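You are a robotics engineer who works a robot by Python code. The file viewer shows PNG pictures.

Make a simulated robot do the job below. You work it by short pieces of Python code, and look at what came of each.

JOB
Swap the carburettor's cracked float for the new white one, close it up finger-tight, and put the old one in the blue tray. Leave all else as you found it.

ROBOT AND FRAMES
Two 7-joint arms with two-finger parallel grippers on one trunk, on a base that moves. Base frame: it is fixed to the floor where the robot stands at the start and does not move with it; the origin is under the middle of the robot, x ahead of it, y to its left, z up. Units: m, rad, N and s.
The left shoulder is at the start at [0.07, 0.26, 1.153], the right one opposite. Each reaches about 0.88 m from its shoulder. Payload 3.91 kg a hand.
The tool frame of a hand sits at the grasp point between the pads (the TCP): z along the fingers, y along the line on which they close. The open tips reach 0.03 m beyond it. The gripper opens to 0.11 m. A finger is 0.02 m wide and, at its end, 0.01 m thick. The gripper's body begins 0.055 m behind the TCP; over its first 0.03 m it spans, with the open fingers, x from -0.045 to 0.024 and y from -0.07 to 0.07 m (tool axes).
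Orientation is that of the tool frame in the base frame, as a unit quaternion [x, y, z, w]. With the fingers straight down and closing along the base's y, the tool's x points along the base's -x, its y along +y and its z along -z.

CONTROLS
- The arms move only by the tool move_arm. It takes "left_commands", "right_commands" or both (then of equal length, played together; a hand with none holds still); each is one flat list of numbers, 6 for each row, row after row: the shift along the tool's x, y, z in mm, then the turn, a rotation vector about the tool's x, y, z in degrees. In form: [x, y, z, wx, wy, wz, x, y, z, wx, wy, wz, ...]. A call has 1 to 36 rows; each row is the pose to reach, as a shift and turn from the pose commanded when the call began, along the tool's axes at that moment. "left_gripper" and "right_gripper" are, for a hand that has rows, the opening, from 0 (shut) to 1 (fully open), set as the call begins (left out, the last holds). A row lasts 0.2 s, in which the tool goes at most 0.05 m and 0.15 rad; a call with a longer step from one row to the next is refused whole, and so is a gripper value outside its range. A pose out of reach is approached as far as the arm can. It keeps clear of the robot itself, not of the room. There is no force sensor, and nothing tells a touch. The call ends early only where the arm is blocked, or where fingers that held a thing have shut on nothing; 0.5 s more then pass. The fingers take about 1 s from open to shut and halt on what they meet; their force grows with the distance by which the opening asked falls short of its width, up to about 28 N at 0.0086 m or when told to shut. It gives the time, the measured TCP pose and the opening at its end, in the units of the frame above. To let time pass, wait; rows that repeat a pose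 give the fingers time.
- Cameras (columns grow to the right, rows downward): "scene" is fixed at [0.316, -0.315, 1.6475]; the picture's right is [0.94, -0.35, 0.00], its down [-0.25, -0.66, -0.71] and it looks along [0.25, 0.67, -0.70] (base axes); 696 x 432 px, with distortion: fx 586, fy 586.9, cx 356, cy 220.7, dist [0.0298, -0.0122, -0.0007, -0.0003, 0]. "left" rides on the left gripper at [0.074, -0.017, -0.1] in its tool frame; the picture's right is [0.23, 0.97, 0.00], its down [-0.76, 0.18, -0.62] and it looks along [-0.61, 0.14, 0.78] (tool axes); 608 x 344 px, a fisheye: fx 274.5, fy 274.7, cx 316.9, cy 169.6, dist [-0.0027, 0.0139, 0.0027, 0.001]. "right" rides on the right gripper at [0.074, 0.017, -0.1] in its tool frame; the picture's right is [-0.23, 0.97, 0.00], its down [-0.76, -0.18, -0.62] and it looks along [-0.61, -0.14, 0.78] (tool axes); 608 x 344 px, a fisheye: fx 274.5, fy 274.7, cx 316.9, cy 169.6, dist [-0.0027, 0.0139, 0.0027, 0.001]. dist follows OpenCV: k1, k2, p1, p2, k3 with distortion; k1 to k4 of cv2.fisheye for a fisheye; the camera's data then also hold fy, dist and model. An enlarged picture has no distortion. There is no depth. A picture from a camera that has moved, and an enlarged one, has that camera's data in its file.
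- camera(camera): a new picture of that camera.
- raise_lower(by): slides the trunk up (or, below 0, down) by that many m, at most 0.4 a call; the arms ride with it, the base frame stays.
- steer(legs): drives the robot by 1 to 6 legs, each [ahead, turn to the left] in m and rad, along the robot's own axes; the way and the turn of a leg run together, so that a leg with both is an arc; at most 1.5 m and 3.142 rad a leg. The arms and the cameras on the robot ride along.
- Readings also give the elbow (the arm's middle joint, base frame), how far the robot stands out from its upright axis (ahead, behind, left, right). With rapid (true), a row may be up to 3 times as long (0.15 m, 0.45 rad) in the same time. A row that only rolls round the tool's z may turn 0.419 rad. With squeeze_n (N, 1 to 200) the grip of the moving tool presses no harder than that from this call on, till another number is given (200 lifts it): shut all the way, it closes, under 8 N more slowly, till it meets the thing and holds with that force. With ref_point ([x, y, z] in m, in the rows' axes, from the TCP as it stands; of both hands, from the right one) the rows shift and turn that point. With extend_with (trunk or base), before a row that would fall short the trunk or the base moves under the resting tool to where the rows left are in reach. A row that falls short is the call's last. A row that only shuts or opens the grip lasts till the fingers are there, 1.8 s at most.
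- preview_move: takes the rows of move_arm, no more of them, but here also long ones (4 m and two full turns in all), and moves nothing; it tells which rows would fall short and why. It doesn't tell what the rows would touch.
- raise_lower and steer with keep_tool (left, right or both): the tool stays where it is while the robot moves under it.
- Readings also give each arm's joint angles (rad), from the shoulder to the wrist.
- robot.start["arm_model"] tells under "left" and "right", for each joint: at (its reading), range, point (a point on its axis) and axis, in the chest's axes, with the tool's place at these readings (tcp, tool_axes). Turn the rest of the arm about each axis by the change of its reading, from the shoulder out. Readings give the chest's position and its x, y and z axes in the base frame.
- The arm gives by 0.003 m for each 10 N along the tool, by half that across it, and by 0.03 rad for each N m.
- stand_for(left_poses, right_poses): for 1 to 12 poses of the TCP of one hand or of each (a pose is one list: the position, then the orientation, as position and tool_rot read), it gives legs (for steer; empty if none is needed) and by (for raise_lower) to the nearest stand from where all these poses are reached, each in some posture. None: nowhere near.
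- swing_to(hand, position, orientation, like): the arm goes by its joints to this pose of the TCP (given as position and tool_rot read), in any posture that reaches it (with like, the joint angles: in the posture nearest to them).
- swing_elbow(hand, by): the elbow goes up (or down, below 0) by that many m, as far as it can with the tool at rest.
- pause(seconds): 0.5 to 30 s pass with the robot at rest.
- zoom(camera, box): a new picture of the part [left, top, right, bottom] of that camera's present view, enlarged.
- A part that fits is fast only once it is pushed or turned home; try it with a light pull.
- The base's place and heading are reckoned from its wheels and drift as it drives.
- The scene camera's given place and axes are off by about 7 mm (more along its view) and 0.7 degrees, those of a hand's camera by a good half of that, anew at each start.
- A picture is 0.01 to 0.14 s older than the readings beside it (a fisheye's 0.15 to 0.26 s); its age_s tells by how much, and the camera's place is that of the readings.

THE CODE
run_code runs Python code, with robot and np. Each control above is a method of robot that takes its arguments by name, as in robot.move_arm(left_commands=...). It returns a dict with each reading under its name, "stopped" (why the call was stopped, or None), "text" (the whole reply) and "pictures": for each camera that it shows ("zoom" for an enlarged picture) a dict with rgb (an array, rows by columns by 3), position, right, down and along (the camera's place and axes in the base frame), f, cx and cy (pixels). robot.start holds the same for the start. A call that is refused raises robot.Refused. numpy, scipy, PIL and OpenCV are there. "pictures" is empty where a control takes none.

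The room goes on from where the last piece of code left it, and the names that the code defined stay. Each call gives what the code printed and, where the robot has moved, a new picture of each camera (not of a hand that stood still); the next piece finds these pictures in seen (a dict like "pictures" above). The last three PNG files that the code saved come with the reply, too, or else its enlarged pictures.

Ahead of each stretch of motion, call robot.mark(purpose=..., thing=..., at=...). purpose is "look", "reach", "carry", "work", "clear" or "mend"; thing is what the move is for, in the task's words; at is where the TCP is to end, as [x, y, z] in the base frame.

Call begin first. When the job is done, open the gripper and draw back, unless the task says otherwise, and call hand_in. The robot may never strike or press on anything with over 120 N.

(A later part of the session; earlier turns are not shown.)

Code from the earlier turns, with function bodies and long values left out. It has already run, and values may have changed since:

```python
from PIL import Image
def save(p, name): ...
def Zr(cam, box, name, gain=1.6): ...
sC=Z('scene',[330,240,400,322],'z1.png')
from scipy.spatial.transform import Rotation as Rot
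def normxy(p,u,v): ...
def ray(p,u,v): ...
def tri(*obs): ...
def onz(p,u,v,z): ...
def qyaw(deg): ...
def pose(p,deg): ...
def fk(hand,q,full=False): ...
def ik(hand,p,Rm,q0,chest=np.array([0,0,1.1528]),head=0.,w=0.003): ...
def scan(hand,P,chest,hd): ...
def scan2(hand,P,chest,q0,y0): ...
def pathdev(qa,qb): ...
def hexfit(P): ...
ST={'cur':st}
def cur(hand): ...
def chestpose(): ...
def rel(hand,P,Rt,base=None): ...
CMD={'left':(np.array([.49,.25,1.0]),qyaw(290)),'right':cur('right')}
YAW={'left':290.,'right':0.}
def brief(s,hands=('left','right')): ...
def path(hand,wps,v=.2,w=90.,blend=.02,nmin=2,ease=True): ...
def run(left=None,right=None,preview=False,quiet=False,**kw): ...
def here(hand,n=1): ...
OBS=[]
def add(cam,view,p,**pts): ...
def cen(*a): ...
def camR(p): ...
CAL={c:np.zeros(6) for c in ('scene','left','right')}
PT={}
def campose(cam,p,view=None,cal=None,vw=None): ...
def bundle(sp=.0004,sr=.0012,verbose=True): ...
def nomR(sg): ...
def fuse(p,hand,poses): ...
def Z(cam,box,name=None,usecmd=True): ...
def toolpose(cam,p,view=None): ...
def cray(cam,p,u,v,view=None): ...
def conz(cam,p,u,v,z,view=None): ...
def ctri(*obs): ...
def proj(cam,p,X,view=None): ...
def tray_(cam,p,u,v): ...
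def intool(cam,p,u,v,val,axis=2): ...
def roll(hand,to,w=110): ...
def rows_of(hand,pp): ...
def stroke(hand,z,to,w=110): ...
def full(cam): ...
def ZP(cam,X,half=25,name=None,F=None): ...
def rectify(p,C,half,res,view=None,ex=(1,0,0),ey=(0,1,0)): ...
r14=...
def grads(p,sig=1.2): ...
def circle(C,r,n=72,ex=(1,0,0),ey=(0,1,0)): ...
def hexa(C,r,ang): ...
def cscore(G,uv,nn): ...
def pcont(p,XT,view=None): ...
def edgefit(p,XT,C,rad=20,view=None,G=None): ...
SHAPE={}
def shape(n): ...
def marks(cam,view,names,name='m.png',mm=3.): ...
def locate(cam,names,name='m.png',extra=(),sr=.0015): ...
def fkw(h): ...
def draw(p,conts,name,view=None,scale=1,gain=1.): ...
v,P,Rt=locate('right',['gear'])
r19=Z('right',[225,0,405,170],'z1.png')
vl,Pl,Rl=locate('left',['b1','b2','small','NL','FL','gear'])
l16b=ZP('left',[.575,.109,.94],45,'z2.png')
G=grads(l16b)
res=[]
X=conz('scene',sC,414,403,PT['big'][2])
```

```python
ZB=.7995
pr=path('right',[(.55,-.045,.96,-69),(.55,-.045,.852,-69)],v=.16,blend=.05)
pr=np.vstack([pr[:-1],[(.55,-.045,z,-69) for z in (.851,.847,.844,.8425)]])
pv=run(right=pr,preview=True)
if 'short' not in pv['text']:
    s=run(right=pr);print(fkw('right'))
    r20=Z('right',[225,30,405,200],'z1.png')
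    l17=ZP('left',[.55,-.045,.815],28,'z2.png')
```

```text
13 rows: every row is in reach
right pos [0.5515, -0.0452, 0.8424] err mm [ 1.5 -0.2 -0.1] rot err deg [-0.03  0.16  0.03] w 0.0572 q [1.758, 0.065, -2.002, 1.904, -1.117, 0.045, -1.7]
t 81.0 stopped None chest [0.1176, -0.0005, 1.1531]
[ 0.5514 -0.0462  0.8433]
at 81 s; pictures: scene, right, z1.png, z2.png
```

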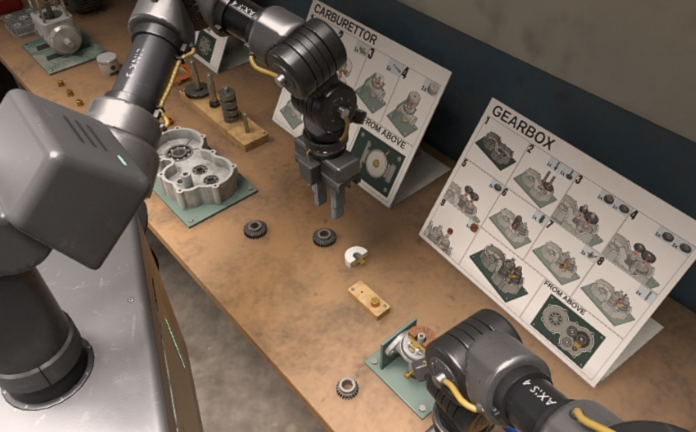

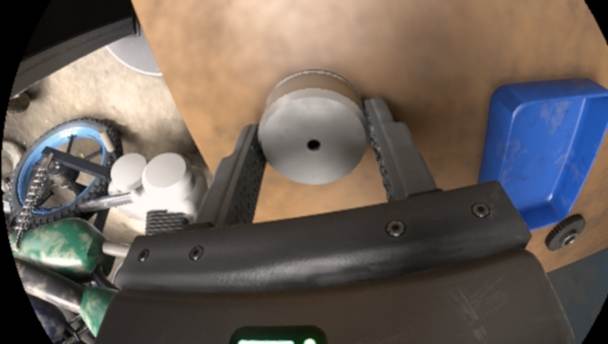

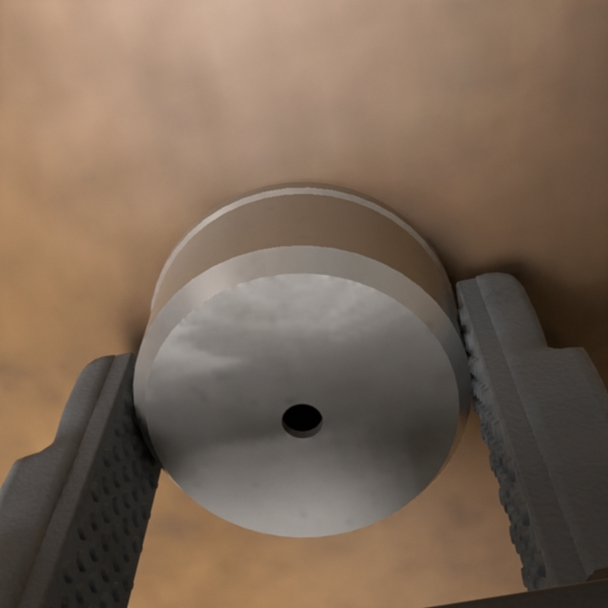

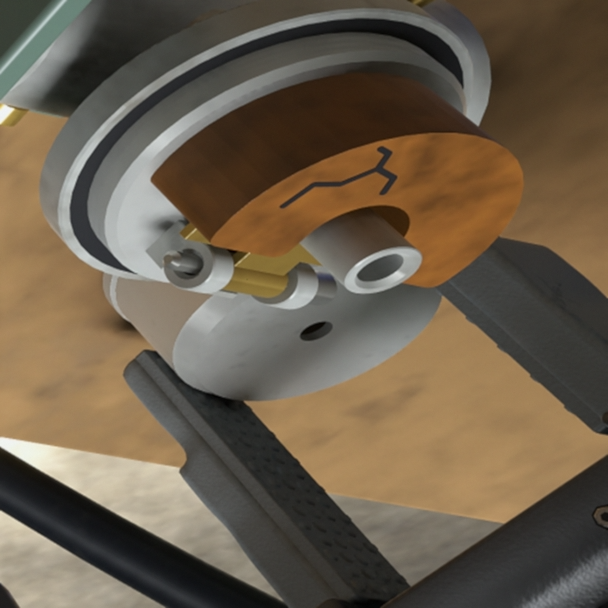

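```python
robot.mark(purpose='clear',thing='carburettor bowl',at=[.55,-.045,.9])
s=run(right=here('right'),right_gripper=.72);print(fkw('right'))
r21=Z('right',[225,30,405,200],'z1.png')
s2=Z('scene',[395,322,440,358],'z2.png')
l18=ZP('left',[.565,.105,.897],18,'z3.png')
```

```text
right pos [0.5518, -0.045, 0.842] err mm [ 1.8  0.  -0.5] rot err deg [-0.03  0.16  0.03] w 0.0791 q [1.756, 0.065, -2.002, 1.902, -1.117, 0.045, -1.702]
t 81.8 stopped None chest [0.1176, -0.0006, 1.1531]
[ 0.5514 -0.0461  0.8426]
at 82 s; pictures: scene, right, z1.png, z2.png, z3.png
```

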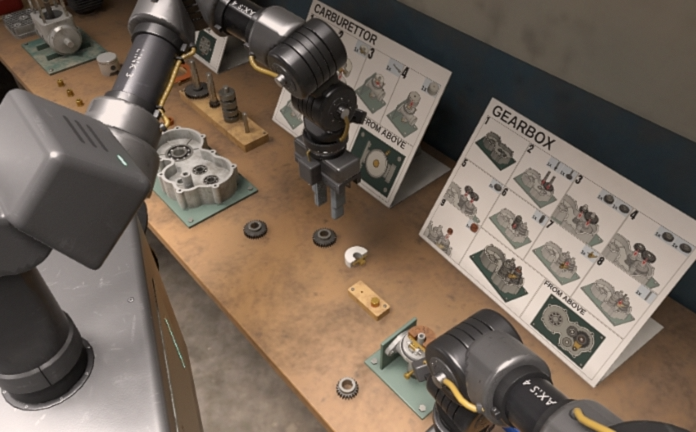

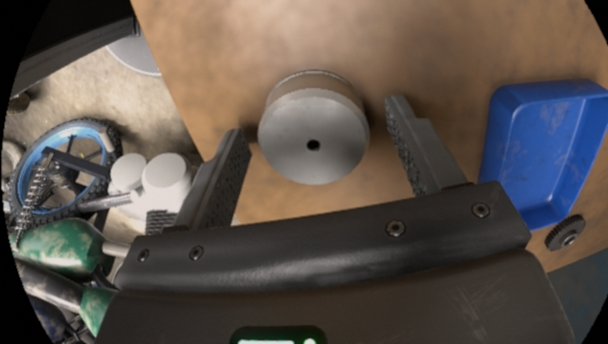

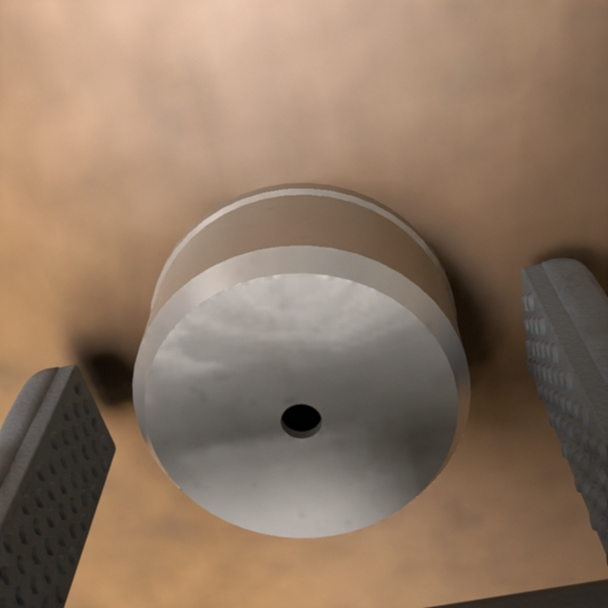

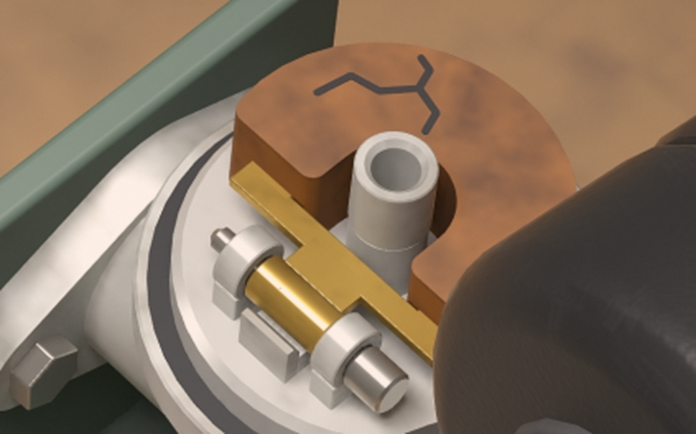

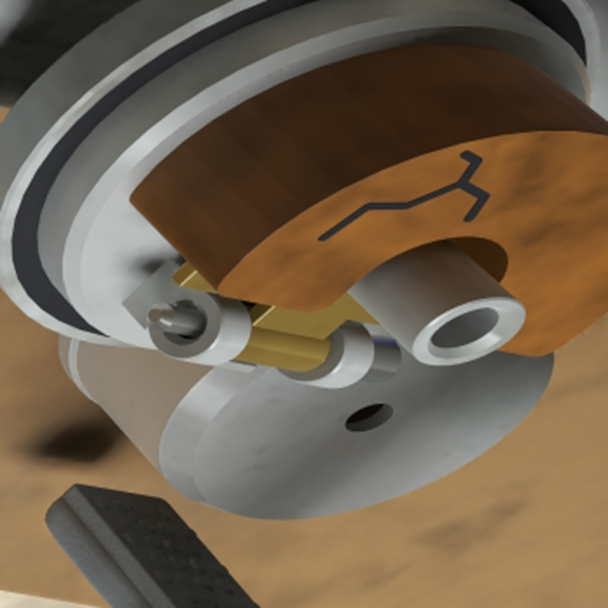

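```python
vl,Pl,Rl=locate('left',['b1','b2','small','NL','FL','gear'])
TH=20.55;U=np.array([np.sin(np.radians(TH)),-np.cos(np.radians(TH)),0]);V=np.array([np.cos(np.radians(TH)),np.sin(np.radians(TH)),0]);ZZ=np.array([0,0,1.])
O=np.array([.5744,.109,.9])
def uvz(X): d=np.array(X)-O;return (np.array([d@U,d@V,d@ZZ])*1000).round(2)
def W(u,v,z): return O+(u*U+v*V+z*ZZ)/1000
for n,a,b in [('tube top',(396,166),(469,329)),('pin tip',(217,237),(159,316)),('crack end',(317,93),(321,238)),('crack fork',(420,88),(462,184)),('float corner',(238,113),(220,289))]:
    X,e=ctri(('scene',s2,*a),('left',l18,*b,vl));print(n,X,uvz(X),e)
Xt=ctri(('scene',s2,217,237),('left',l18,159,316,vl))[0]
def onplane(p,u,v,n,X0,view=None):
    o,d=cray(p['cam'],p,u,v,view);return o+d*((X0-o)@n)/(d@n)
print('head end',uvz(onplane(s2,393,394,ZZ,Xt)),uvz(onplane(s2,393,394,V,Xt)))
for a in [(229,183),(248,162),(301,246),(357,301)]: print('bar',uvz(conz('scene',s2,*a,Xt[2]+.003)))
print('float',uvz(conz('scene',s2,312,178,.908)),uvz(conz('scene',s2,412,277,.908)))
```

```text
l107 tool [0.5209 0.3705 0.9901] - cmd mm [0.92 0.5  0.11] rot [-0.05  0.01  0.  ] res [ 0.05 -0.11  0.04 -0.07 -0.14  0.08 -0.07  0.05  0.04  0.1   0.03 -0.05]
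tube top [0.5749 0.1093 0.9143] [-0.07  0.6  14.3 ] [0.32 0.32]
pin tip [0.5548 0.1162 0.8995] [-13.64 -15.78  -0.55] [0.31 0.31]
crack end [0.5725 0.1264 0.9078] [-16.98   4.29   7.78] [0.17 0.17]
crack fork [0.5848 0.1224 0.908 ] [-8.89 14.48  7.97] [0.16 0.16]
float corner [0.5621 0.1273 0.9075] [-21.46  -5.04   7.52] [0.31 0.31]
head end [ 16.54 -15.72  -0.55] [ 16.59 -15.78  -0.43]
bar [-17.16 -10.87   2.45]
bar [-17.8   -6.88   2.45]
bar [ -4.68 -10.65   2.45]
bar [  5.5  -11.1    2.45]
float [-8.48 -5.44  8.  ] [ 9.78 -6.41  8.  ]
at 82 s; pictures: m.png
```

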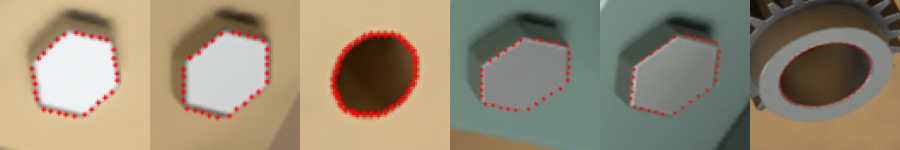

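```python
TL={'left':0.,'right':0.}
def ori(yaw,tilt=0): return Rot.from_rotvec(U*np.radians(tilt))*qyaw(yaw)
def here(hand,n=1): return [np.r_[CMD[hand][0],YAW[hand],TL[hand]]]*n
def path(hand,wps,v=.2,w=41.,blend=.02,nmin=2,start=None):
    pts=[here(hand)[0] if start is None else np.array(start,float)]+[np.r_[np.array(a,float),np.zeros(5-len(a))] for a in wps]
    dense=[pts[0]]
    for i in range(1,len(pts)):
        if i<len(pts)-1:
            a,b,c=pts[i-1],pts[i],pts[i+1]
            la=np.linalg.norm((b-a)[:3])+1e-9;lc=np.linalg.norm((c-b)[:3])+1e-9
            A=b+(a-b)*min(.5,blend/la);C=b+(c-b)*min(.5,blend/lc)
            dense+=list(np.linspace(dense[-1],A,40)[1:])
            for t in np.linspace(0,1,20)[1:]: dense.append((1-t)**2*A+2*t*(1-t)*b+t*t*C)
        else: dense+=list(np.linspace(dense[-1],pts[i],40)[1:])
    D=np.array(dense);d=np.diff(D,axis=0)
    dt=np.maximum(np.linalg.norm(d[:,:3],axis=1)/v,np.linalg.norm(d[:,3:],axis=1)/w)+1e-9;T=np.r_[0,np.cumsum(dt)]
    ta=min(.4,T[-1]);tot=T[-1]+ta
    n=max(nmin,int(np.ceil(tot/.2)));t=np.arange(1,n+1)/n*tot
    s=np.where(t<ta,t*t/(2*ta),np.where(t>tot-ta,T[-1]-(tot-t)**2/(2*ta),t-ta/2))
    return np.array([np.interp(s,T,D[:,k]) for k in range(5)]).T
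def rows_of(hand,pp):
    out=[];prev=np.zeros(3)
    for r in pp:
        a=np.array(rel(hand,r[:3],ori(r[3],r[4]),CMD[hand]));n=np.linalg.norm(a[3:])
        if n>1e-6:
            alt=a[3:]*(n-360)/n
            if np.linalg.norm(alt-prev)<np.linalg.norm(a[3:]-prev): a[3:]=alt
        prev=a[3:].copy();out+=[float(x) for x in a.round(4)]
    return out
def run(left=None,right=None,preview=False,quiet=False,**kw):
    pp={h:np.array(p,float) for h,p in (('left',left),('right',right)) if p is not None}
    n=max(len(p) for p in pp.values())
    for h in pp: pp[h]=np.vstack([pp[h]]+[pp[h][-1:]]*(n-len(pp[h])))
    args={h+'_commands':rows_of(h,pp[h]) for h in pp}
    if preview:
        r=robot.preview_move(**args);print(n,'rows:',r['text']);return r
    s=robot.move_arm(**args,**kw);ST['cur']=s
    for h in pp:
        r=pp[h][-1];CMD[h]=(r[:3].copy(),ori(r[3],r[4]));YAW[h]=r[3];TL[h]=r[4]
    if s['stopped']: print(s['text'])
    if not quiet or s['stopped']: brief(s,list(pp))
    return s
YP=TH-90;PV,PZ=-15.8,-.5
def pinpose(u,c,a,phi=45.):
    """TCP pose whose fingertip centre is at u, and at (c,a) from the pin's axis"""
    f=np.radians(phi);a=a-30
    return np.r_[W(u,PV+c*np.cos(f)+a*np.sin(f),PZ+c*np.sin(f)-a*np.cos(f)),YP,phi]
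ch,hd=chestpose();q=np.array(ST['cur']['right_joint angles'])
pr=path('right',[(.55,-.045,.92,-69),pinpose(21,0,-22),pinpose(21,0,2),pinpose(60,0,2)],v=.15)
for r in pr: q,e=ik('right',r[:3],ori(r[3],r[4]).as_matrix(),q,ch,hd);print(r,q.round(2),round(e,1))
pv=run(right=pr,preview=True)
```

```text
[  0.55    -0.045    0.8493 -69.       0.    ] [ 1.77  0.07 -1.99  1.91 -1.12  0.05 -1.69] 0.0
[  0.55    -0.045    0.8695 -69.       0.    ] [ 1.81  0.07 -1.97  1.93 -1.14  0.09 -1.68] 0.0
[  0.55    -0.045    0.8979 -69.       0.    ] [ 1.86  0.09 -1.93  1.95 -1.16  0.15 -1.66] 0.0
[  0.5483  -0.0334   0.9205 -69.045    4.5041] [ 1.91  0.07 -1.89  2.01 -1.16  0.11 -1.59] 0.0
[  0.5452  -0.0134   0.9244 -69.1229  12.2852] [ 1.93  0.03 -1.88  2.08 -1.16 -0.04 -1.48] 0.0
[  0.5422   0.0067   0.9273 -69.2007  20.0663] [ 1.94 -0.04 -1.88  2.13 -1.18 -0.19 -1.36] 0.0
[  0.5392   0.0267   0.9301 -69.2785  27.8474] [ 1.96 -0.13 -1.89  2.17 -1.22 -0.34 -1.22] 0.0
[  0.5362   0.0467   0.9329 -69.3563  35.6285] [ 1.98 -0.23 -1.92  2.19 -1.27 -0.48 -1.07] 0.0
[  0.5355   0.0677   0.9332 -69.4341  43.4096] [ 1.99 -0.36 -1.97  2.18 -1.35 -0.6  -0.9 ] 0.0
[  0.5523   0.0655   0.9197 -69.45    45.    ] [ 1.95 -0.34 -2.02  2.14 -1.32 -0.67 -0.95] 0.0
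[  0.5598   0.0466   0.9193 -69.45    45.    ] [ 1.94 -0.29 -2.04  2.18 -1.31 -0.7  -0.97] 0.0
[  0.5621   0.0403   0.9193 -69.45    45.    ] [ 1.94 -0.27 -2.05  2.19 -1.31 -0.71 -0.98] 0.0
12 rows: every row is in reach
at 82 s; pictures: scene
```

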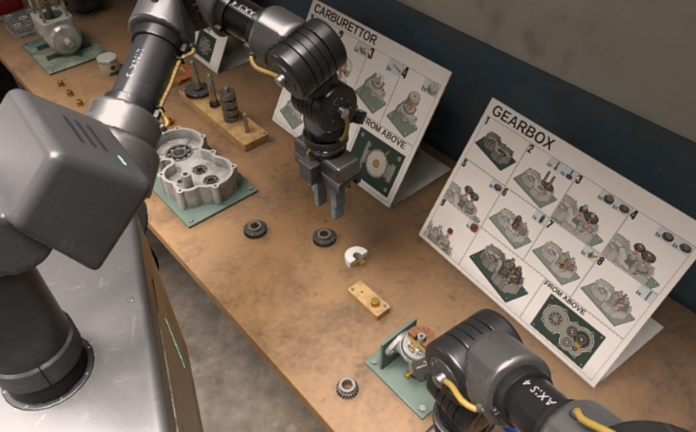

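```python
s=run(right=path('right',[(.55,-.045,.885,-69)],v=.15),quiet=True)
tg=pinpose(21,0,-20)
pr=path('right',[(.548,-.03,.95,-69,8),tg],v=.12,blend=.04);pr=np.vstack([pr,pr[-1:]])
pv=run(right=pr,preview=True)
if 'short' not in pv['text']:
    robot.mark(purpose='reach',thing='float hinge pin',at=[float(x) for x in pinpose(21,0,2)[:3]])
    s=run(right=pr,right_gripper=.07,squeeze_n=200);print(fkw('right'))
    r22=Z('right',[265,45,365,145],'z1.png')
    l19=ZP('left',W(10,-20,5),28,'z2.png')
```

```text
10 rows: every row is in reach
right pos [0.535, 0.0722, 0.9339] err mm [ 1.1  0.8 -1. ] rot err deg [ 0.04  0.24 -0.32] w 0.0088 q [2.011, -0.387, -1.977, 2.183, -1.354, -0.607, -0.855]
t 85.2 stopped None chest [0.1174, -0.0004, 1.1533]
[0.5343 0.071  0.9358]
at 85 s; pictures: scene, right, z1.png, z2.png
```

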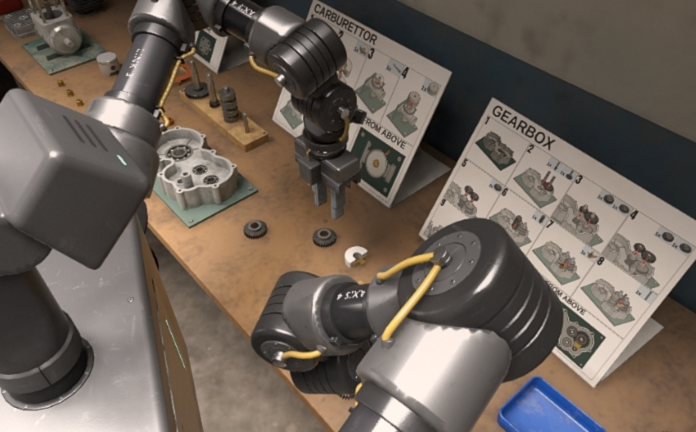

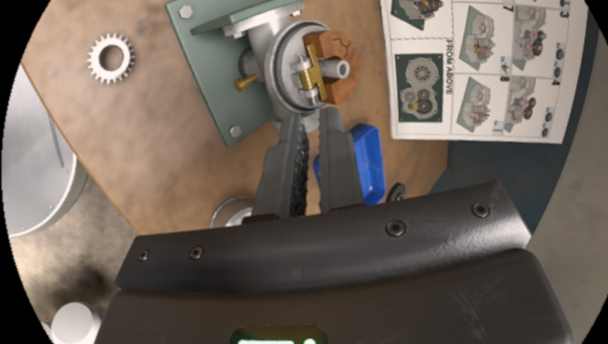

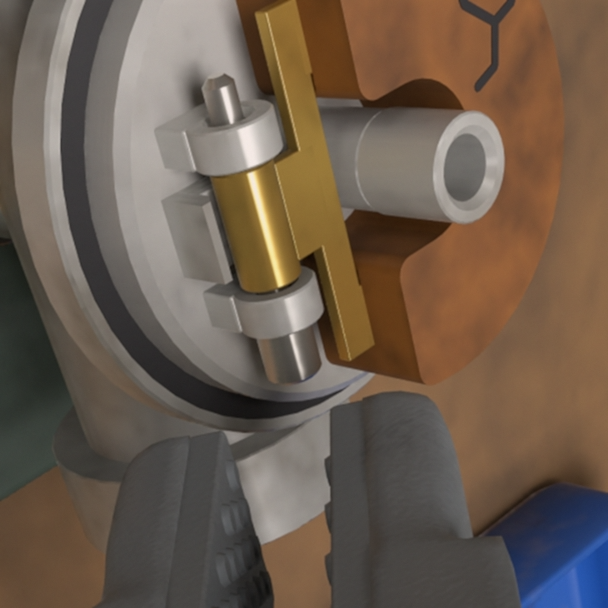

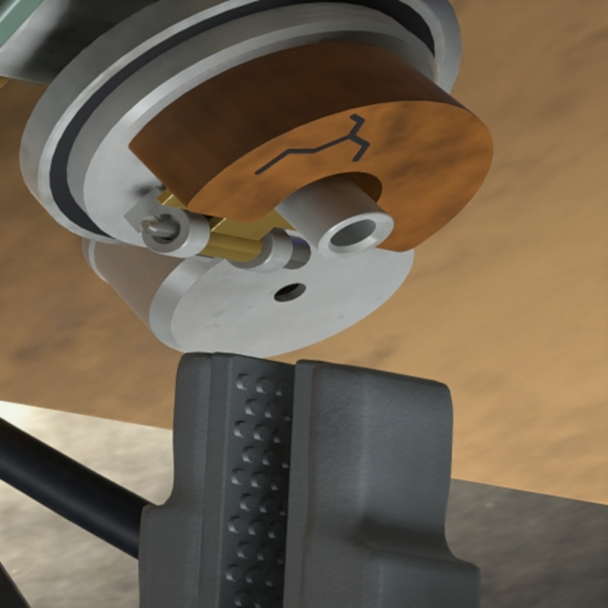

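```python
PT['tube']=W(0,.4,14.3);G=grads(r22)
best=max(((edgefit(r22,circle(PT['tube'],r),PT['tube'],20,G=G)[1],r) for r in np.arange(.0025,.0053,.0001)));print(best)
F=marks('right','r22',['NL','NR','gear'],'m2.png')
F=marks('left','l19',['b1','b2','small','NL','FL','gear'])
r22b=Z('right',[290,48,352,110],'z1.png')
l19b=ZP('left',W(0,-10,3),18,'z2.png')
Image.fromarray(np.hstack([np.array(Image.open('m.png')),np.array(Image.open('m2.png'))])).save('m3.png')
draw(r22b,[],'z1.png',scale=2,gain=1.3);draw(l19b,[],'z2.png',scale=2,gain=1.3)
```

```text
(np.float64(0.45085563234133297), np.float64(0.005199999999999995))
at 85 s; pictures: m3.png, z1.png, z2.png
```

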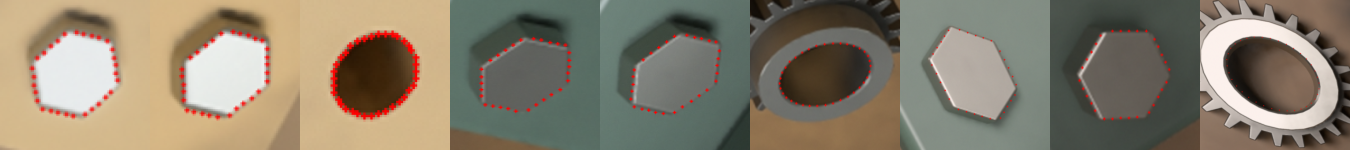

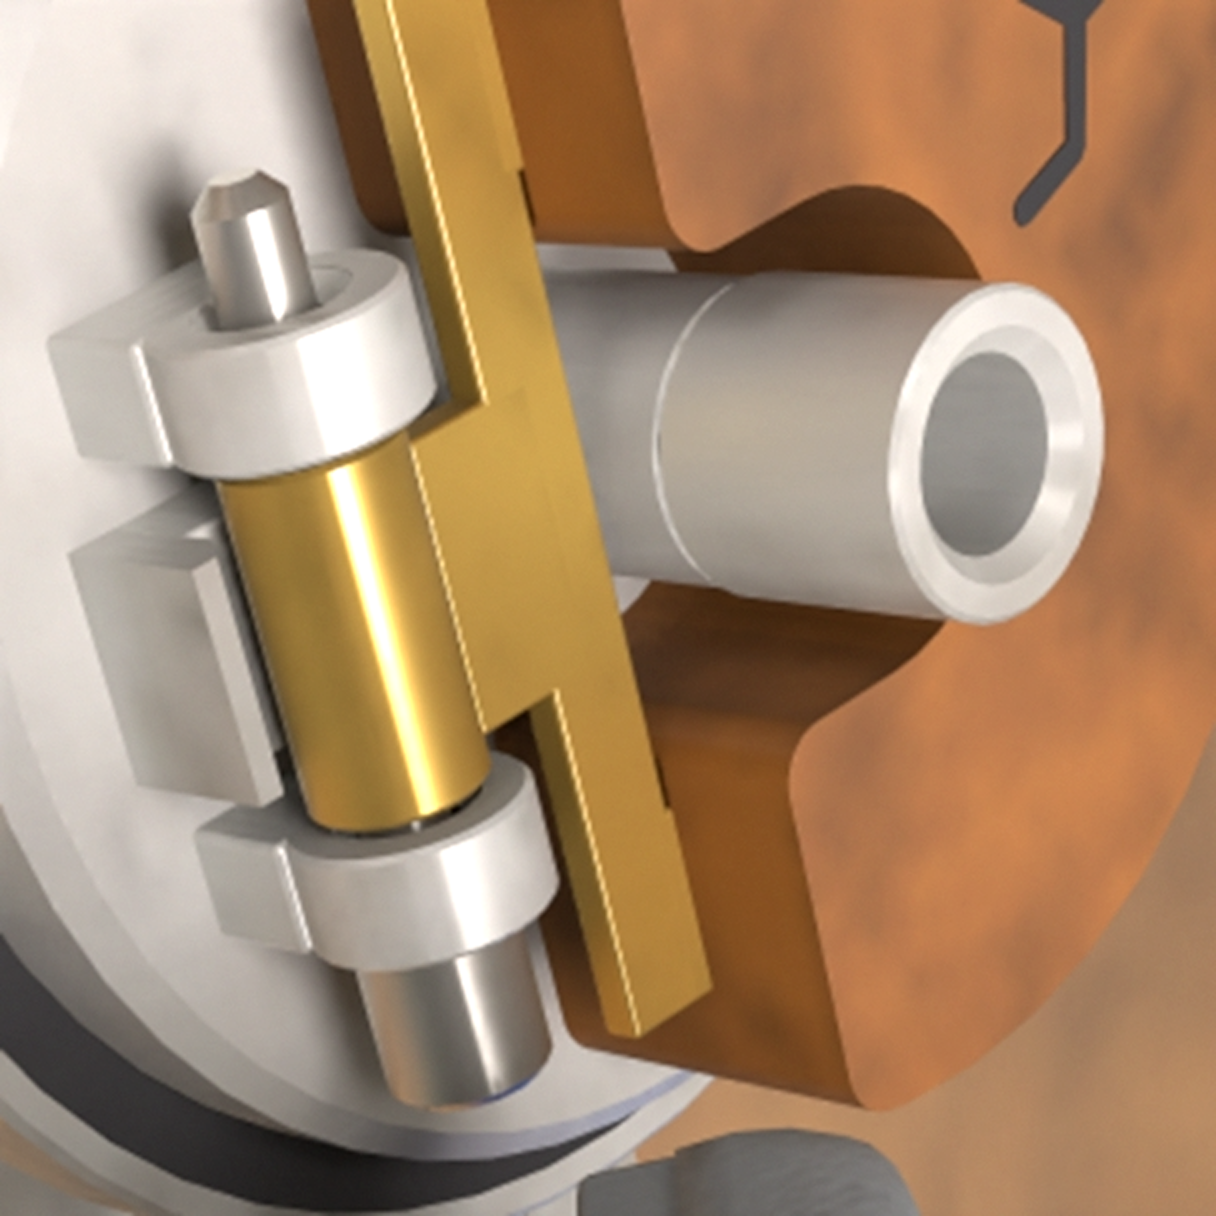

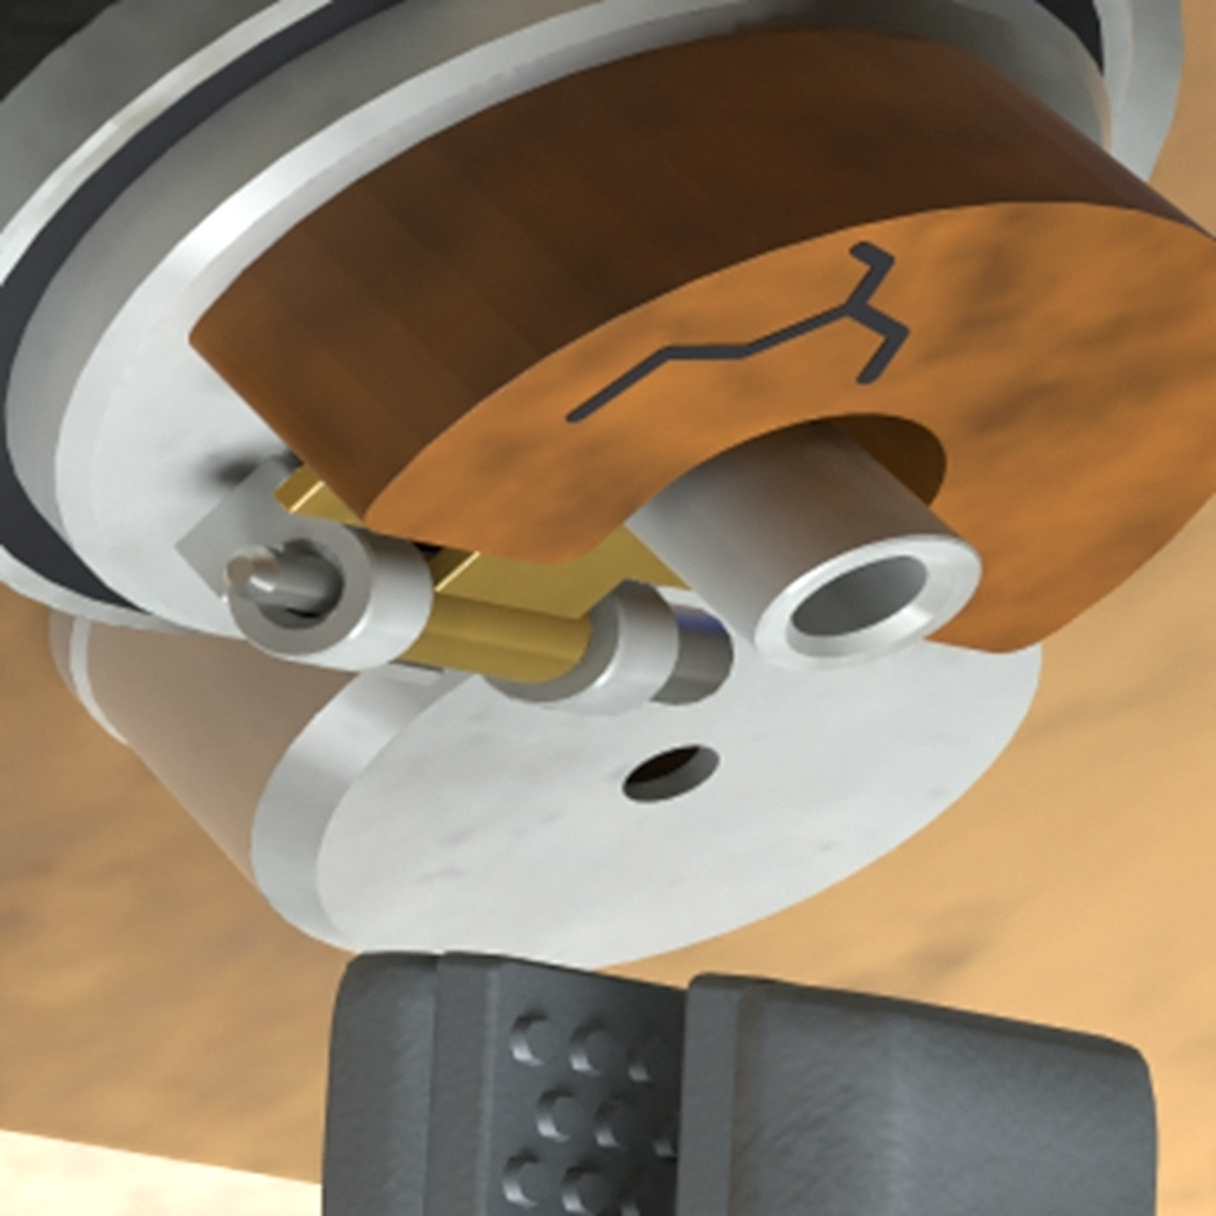

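```python
h2=lambda u,v:(u/2-.25,v/2-.25)
add('right','r22',r22b,tube=h2(1002,454),fork=h2(1076,15),cend=h2(1023,215),tabA=h2(484,402),tabB=h2(556,691),foot=h2(49,341))
add('right','r22',r22,barA=(266,13),fL=(222,431),fU=(331,405))
add('left','l19',l19b,tube=h2(870,599),fork=h2(850,309),cend=h2(866,377),barA=h2(292,512),foot=h2(176,546),fL=h2(497,961),fU=h2(691,975))
add('scene','s',s2,tube=(396,165),fork=(420,88),cend=(426,130),tabA=(301,246),tabB=(360,299),barA=(230,180))
OBS[:]=[o for o in OBS if o[1] not in ('l106','l107')]
bundle(sp=.0007,sr=.0015,verbose=False)
r=[(o[1],o[3],np.round(proj(o[0],o[2],PT[o[3]],o[1])[0]-o[4:6],1)) for o in OBS];print([a for a in r if np.abs(a[2]).max()>1.3])
for c in CAL: print(c,CAL[c]*1000)
for n in ('tube','bolt','hole','fork','cend','tabA','tabB','barA','foot','fL','fU','NL','NR','FL','FR'): print(n,uvz(PT[n]))
P,Rt=toolpose('right',r22,'r22');print('tool',uvz(P),uvz(CMD['right'][0]),np.degrees((Rot.from_matrix(Rt)*CMD['right'][1].inv()).as_rotvec()))
for n in ('fL','fU'): print(Rt.T@(PT[n]-P)*1000)
def ring(u,r,v=None,z=None,n=40): return circle(W(u,PV if v is None else v,PZ if z is None else z),r/1000,n,V,ZZ)
def seg(a,b,n=15): return np.linspace(W(*a),W(*b),n)
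print('pin tip',[ (uvz(X),e) for X,e in [ctri(('scene',s2,217,237),('left',l19b,*h2(238,573),'l19'),('right',r22b,*h2(236,178),'r22'))]])
```

```text
[('l1', 'bolt', array([-0.9,  1.6])), ('l1', 'gear', array([1.4, 0.8])), ('r13', 'b2', array([ 1.9, -0.2])), ('r16', 'NL', array([0.5, 1.5])), ('s', 'fork', array([-1.4,  0.1])), ('s', 'cend', array([-0.4,  2.1])), ('s', 'tabB', array([ 0.6, -1.8]))]
scene [ -3.1193  -2.4319 -11.2438 -11.8222  -3.4494   0.6017]
left [ 3.1128 -1.2751 -0.7355 -8.768  -5.8024  3.879 ]
right [ 2.2851  0.4631 -0.6466  1.4509 -5.5133 -1.0995]
tube [ 0.07  0.48 15.46]
bolt [ 0.07  0.12 28.91]
hole [ 0.34  0.69 17.99]
fork [-8.97 14.28  8.95]
cend [-3.85 10.28  8.87]
tabA [-4.97 -9.99  2.8 ]
tabB [ 5.1  -9.73  2.59]
barA [-17.76  -9.7    2.53]
foot [-10.23 -19.64  -6.3 ]
fL [ 12.37 -33.68  10.17]
fU [ 12.22 -25.91  17.67]
NL [-61.98 -35.89 -90.76]
NR [ 48.19 -35.69 -90.61]
FL [-61.96  36.46 -90.91]
FR [ 48.24  36.23 -90.15]
tool [ 21.77 -51.01  35.36] [ 21.   -51.16  34.86] [ 0.0098  0.1369 -0.1517]
[ 9.4179 -5.5165 30.0681]
[ 9.6036  5.2782 30.2264]
pin tip [(array([-14.  , -15.86,   0.42]), array([0.25, 0.2 , 0.21]))]
at 85 s; pictures: none, as the robot has not moved
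```

```python
O=O+V*.0004;PV,PZ=-16.,.5
cs=[np.vstack([ring(-10.2,4)[0],ring(-6.2,4)[0],ring(6.2,4)[0],ring(10.2,4)[0]]),np.vstack([ring(16.3,2.5)[0],ring(-13,1.5)[0]]),np.vstack([circle(W(0,0,-6.5),.026,200)[0],circle(W(0,0,-7.5),.027,200)[0]]),np.vstack([circle(W(0,0,8.7),.0225,200)[0],seg((-22,-6.5,8.7),(22,-6.5,8.7),60),seg((-18,-10.2,2.6),(18,-10.2,2.6),60)]),circle(W(0,0,-13),.031,200)]
draw(r22,cs,'z1.png','r22',2);draw(s2,cs,'z2.png',None,2)
```

```text
at 85 s; pictures: z1.png, z2.png
```

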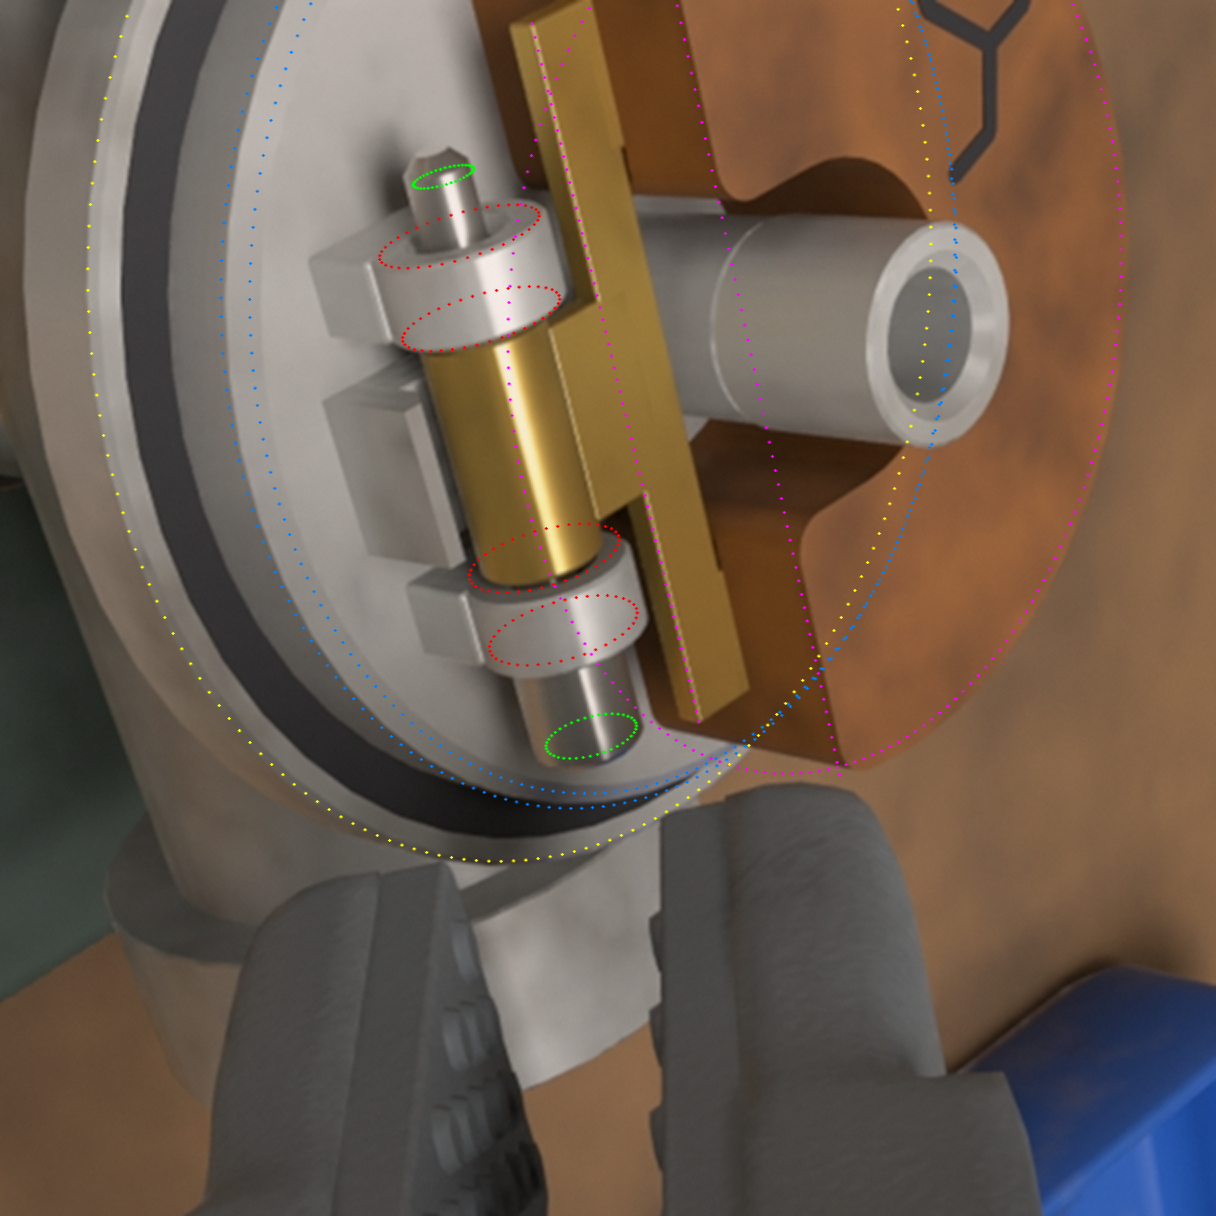

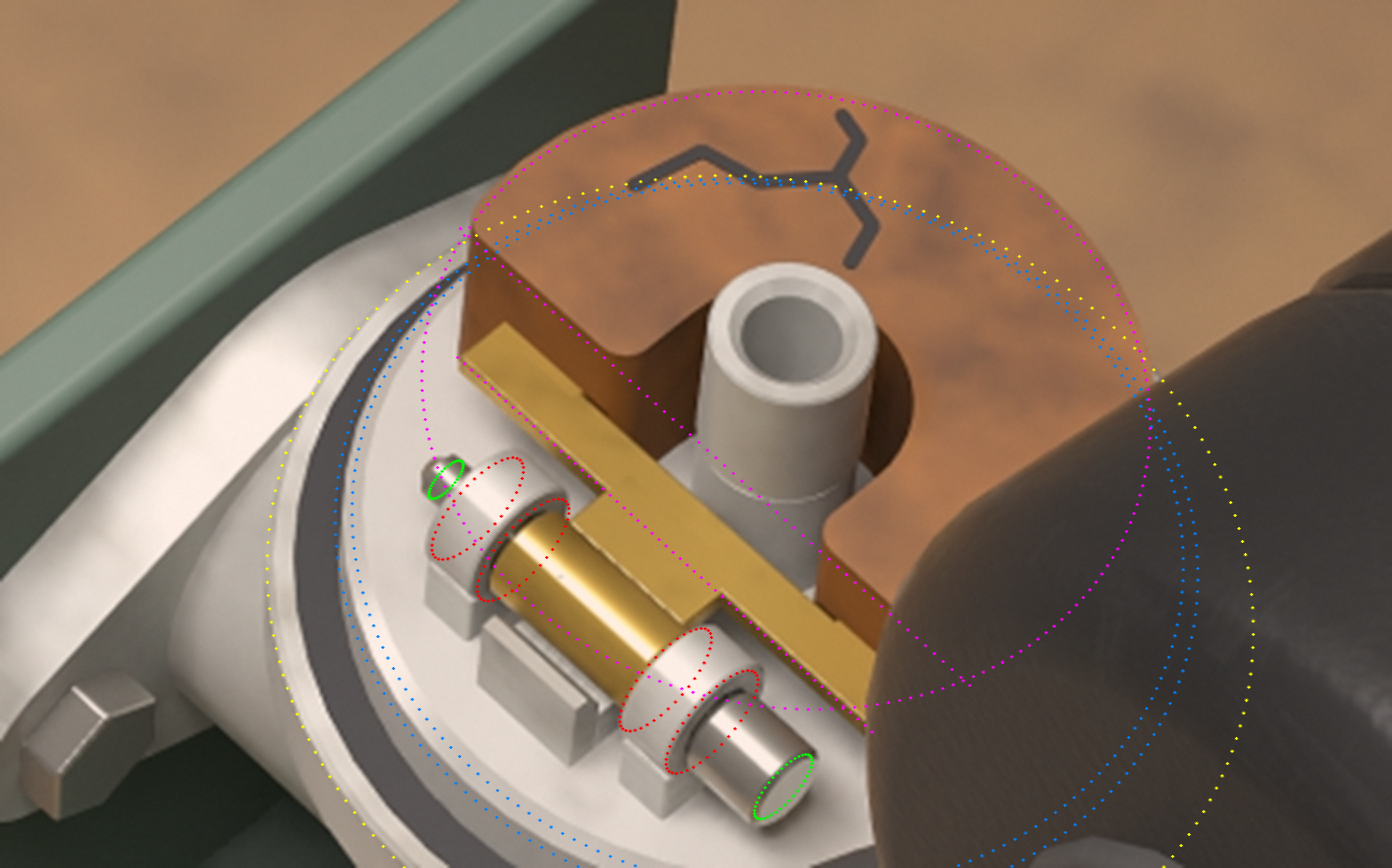

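```python
PV,PZ=-16.1,.35
C0=PT['tube']-[0,0,.0009]
ob=[]
for p,vw in ((r22b,'r22'),(l19b,'l19'),(s2,None)):
    G=grads(p);best=max(((edgefit(p,circle(C0,r),C0,8,vw,G)[1],r) for r in np.arange(.0028,.0035,.0001)));c=edgefit(p,circle(C0,.0032),C0,8,vw,G)[0];print(best,c);ob.append((p['cam'],p,*c,vw))
X,e=ctri(*ob);print(uvz(X),e);PT['bore']=X;SHAPE['bore']=('circ',.0032)
for c_,p,u,v,vw in ob: add(c_,vw or 's',p,bore=(u,v))
def tipstate(P,Rt):
    t=uvz(P+Rt@[0,0,.03]);f=np.radians(45);dv,dz=t[1]-PV,t[2]-PZ
    out=np.array([t[0],dv*np.cos(f)+dz*np.sin(f),dv*np.sin(f)-dz*np.cos(f)]);print('fingertip centre u,c,a',out.round(2));return out
def hold(pp,n=1): return np.vstack([pp]+[pp[-1:]]*n)
PC=np.array([21.8,-.4,-3.])
s=run(right=hold(path('right',[pinpose(*PC)],v=.04)))
v,P,Rt=locate('right',['NR','gear','bore']);t=tipstate(P,Rt)
r23=Z('right',[275,55,365,145],'z1.png')
l20=ZP('left',W(10,-20,5),22,'z2.png')
```

```text
(np.float64(0.41656296795052933), np.float64(0.0031999999999999993)) [491.8121 226.9939]
(np.float64(0.521161075822379), np.float64(0.0029999999999999996)) [429.769  298.2388]
(np.float64(0.42168337488159796), np.float64(0.0030999999999999995)) [395.5679 169.6488]
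[ 0.09 -0.16 14.94] [0.07 0.07 0.01]
right pos [0.5449, 0.0758, 0.9241] err mm [-0.3  1.   0.7] rot err deg [ 0.01  0.27 -0.26] w 0.0088 q [1.991, -0.384, -2.023, 2.131, -1.292, -0.63, -0.925]
t 86.7 stopped None chest [0.1174, -0.0004, 1.1535]
r108 tool [0.5456 0.0749 0.9237] - cmd mm [0.41 0.07 0.31] rot [-0.03  0.18 -0.13] res [ 0.01 -0.02 -0.01  0.02  0.    0.  ]
fingertip centre u,c,a [21.91  0.01 -2.93]
at 87 s; pictures: scene, right, m.png, z1.png, z2.png
```

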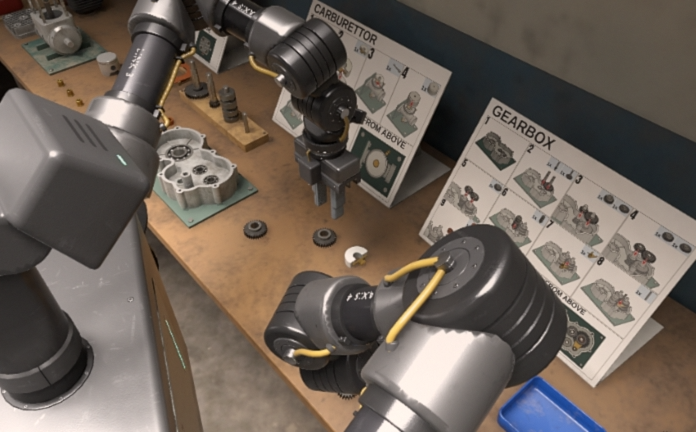

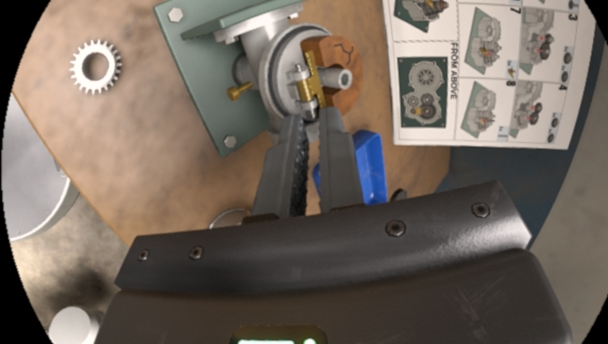

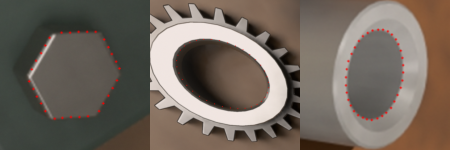

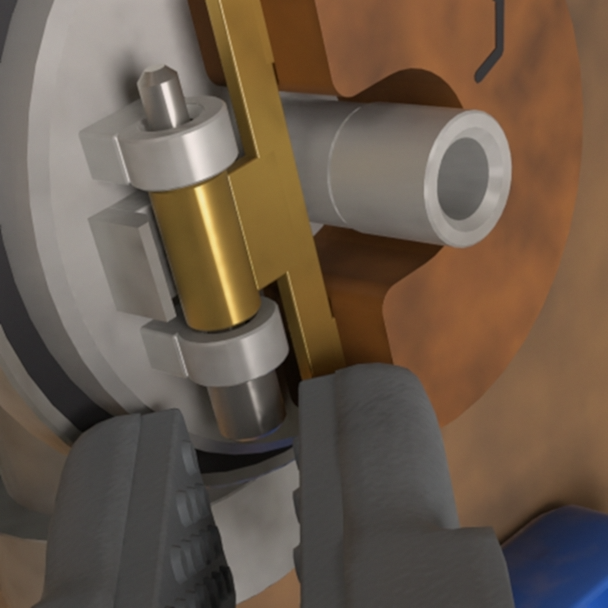

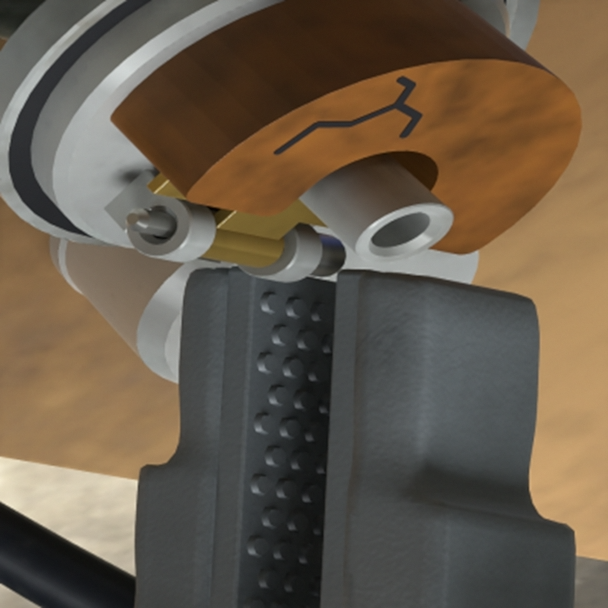

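```python
PC=np.array([22.4,-.4,.6])
s=run(right=hold(path('right',[pinpose(*PC)],v=.015)))
v,P,Rt=locate('right',['NR','gear','bore']);t=tipstate(P,Rt)
r24=Z('right',[275,55,365,145],'z1.png')
l21=ZP('left',W(10,-20,5),22,'z2.png')
```

```text
right pos [0.5495, 0.075, 0.9209] err mm [ 1.7 -0.1  0. ] rot err deg [ 0.01  0.27 -0.26] w 0.0088 q [1.983, -0.377, -2.03, 2.122, -1.285, -0.637, -0.941]
t 87.6 stopped None chest [0.1172, -0.0005, 1.1536]
r109 tool [0.5479 0.0748 0.9216] - cmd mm [ 0.02 -0.31  0.7 ] rot [ 0.    0.11 -0.32] res [ 0.09  0.04 -0.01 -0.1  -0.08  0.05]
fingertip centre u,c,a [22.8  -0.02  0.05]
at 88 s; pictures: scene, right, m.png, z1.png, z2.png
```

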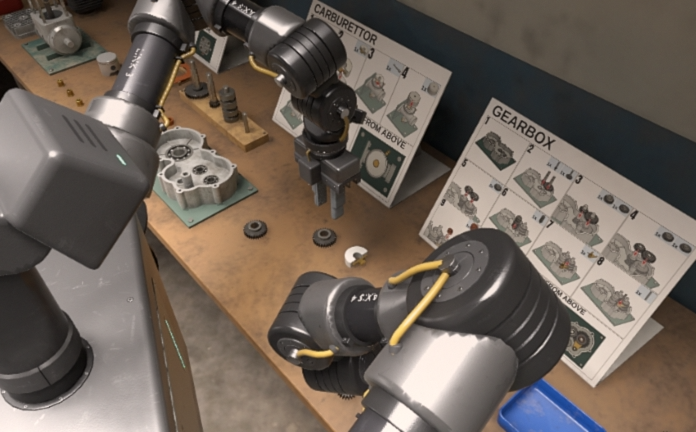

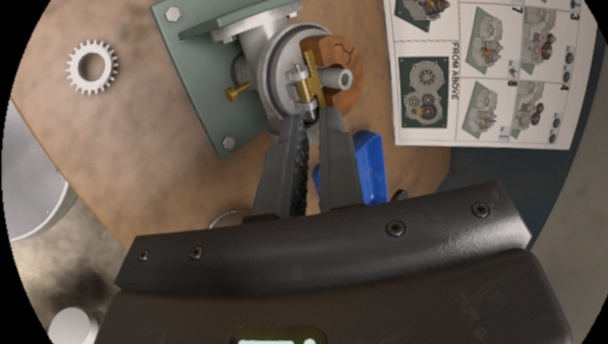

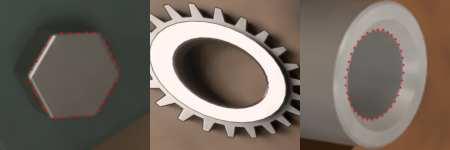

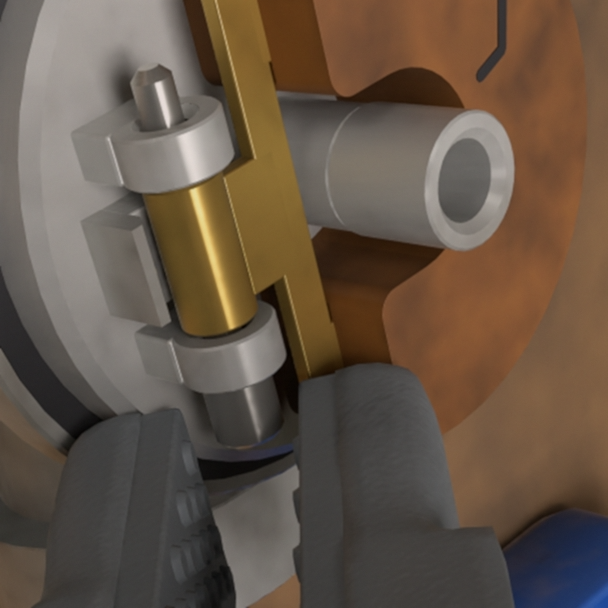

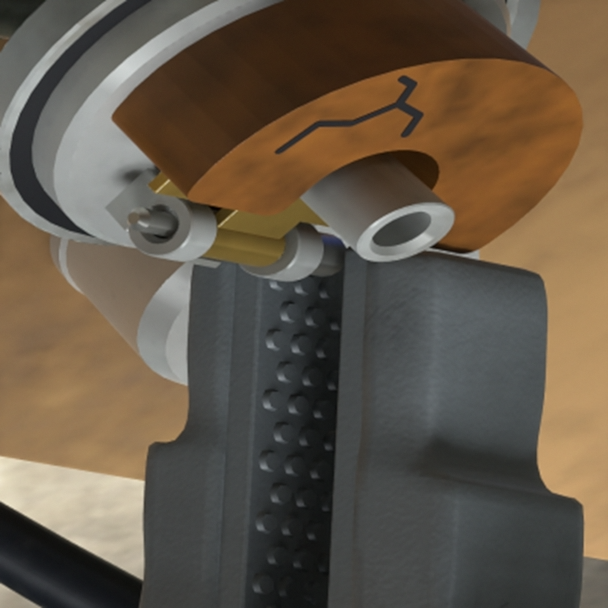

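```python
s=run(right=here('right'),right_gripper=0.)
v,P,Rt=locate('right',['NR','gear','bore']);t=tipstate(P,Rt)
r25=Z('right',[275,55,365,145],'z1.png')
l22=ZP('left',W(10,-20,5),22,'z2.png')
```

```text
right pos [0.5498, 0.0752, 0.9208] err mm [ 2.   0.1 -0.1] rot err deg [ 0.01  0.27 -0.26] w 0.0048 q [1.983, -0.377, -2.03, 2.122, -1.285, -0.637, -0.942]
t 88.3 stopped None chest [0.1175, -0.0005, 1.1535]
r110 tool [0.5483 0.0747 0.9214] - cmd mm [ 0.43 -0.4   0.55] rot [ 0.01  0.1  -0.31] res [ 0.11  0.03 -0.02 -0.1  -0.08  0.06]
fingertip centre u,c,a [23.02  0.13  0.4 ]
at 88 s; pictures: scene, right, m.png, z1.png, z2.png
```

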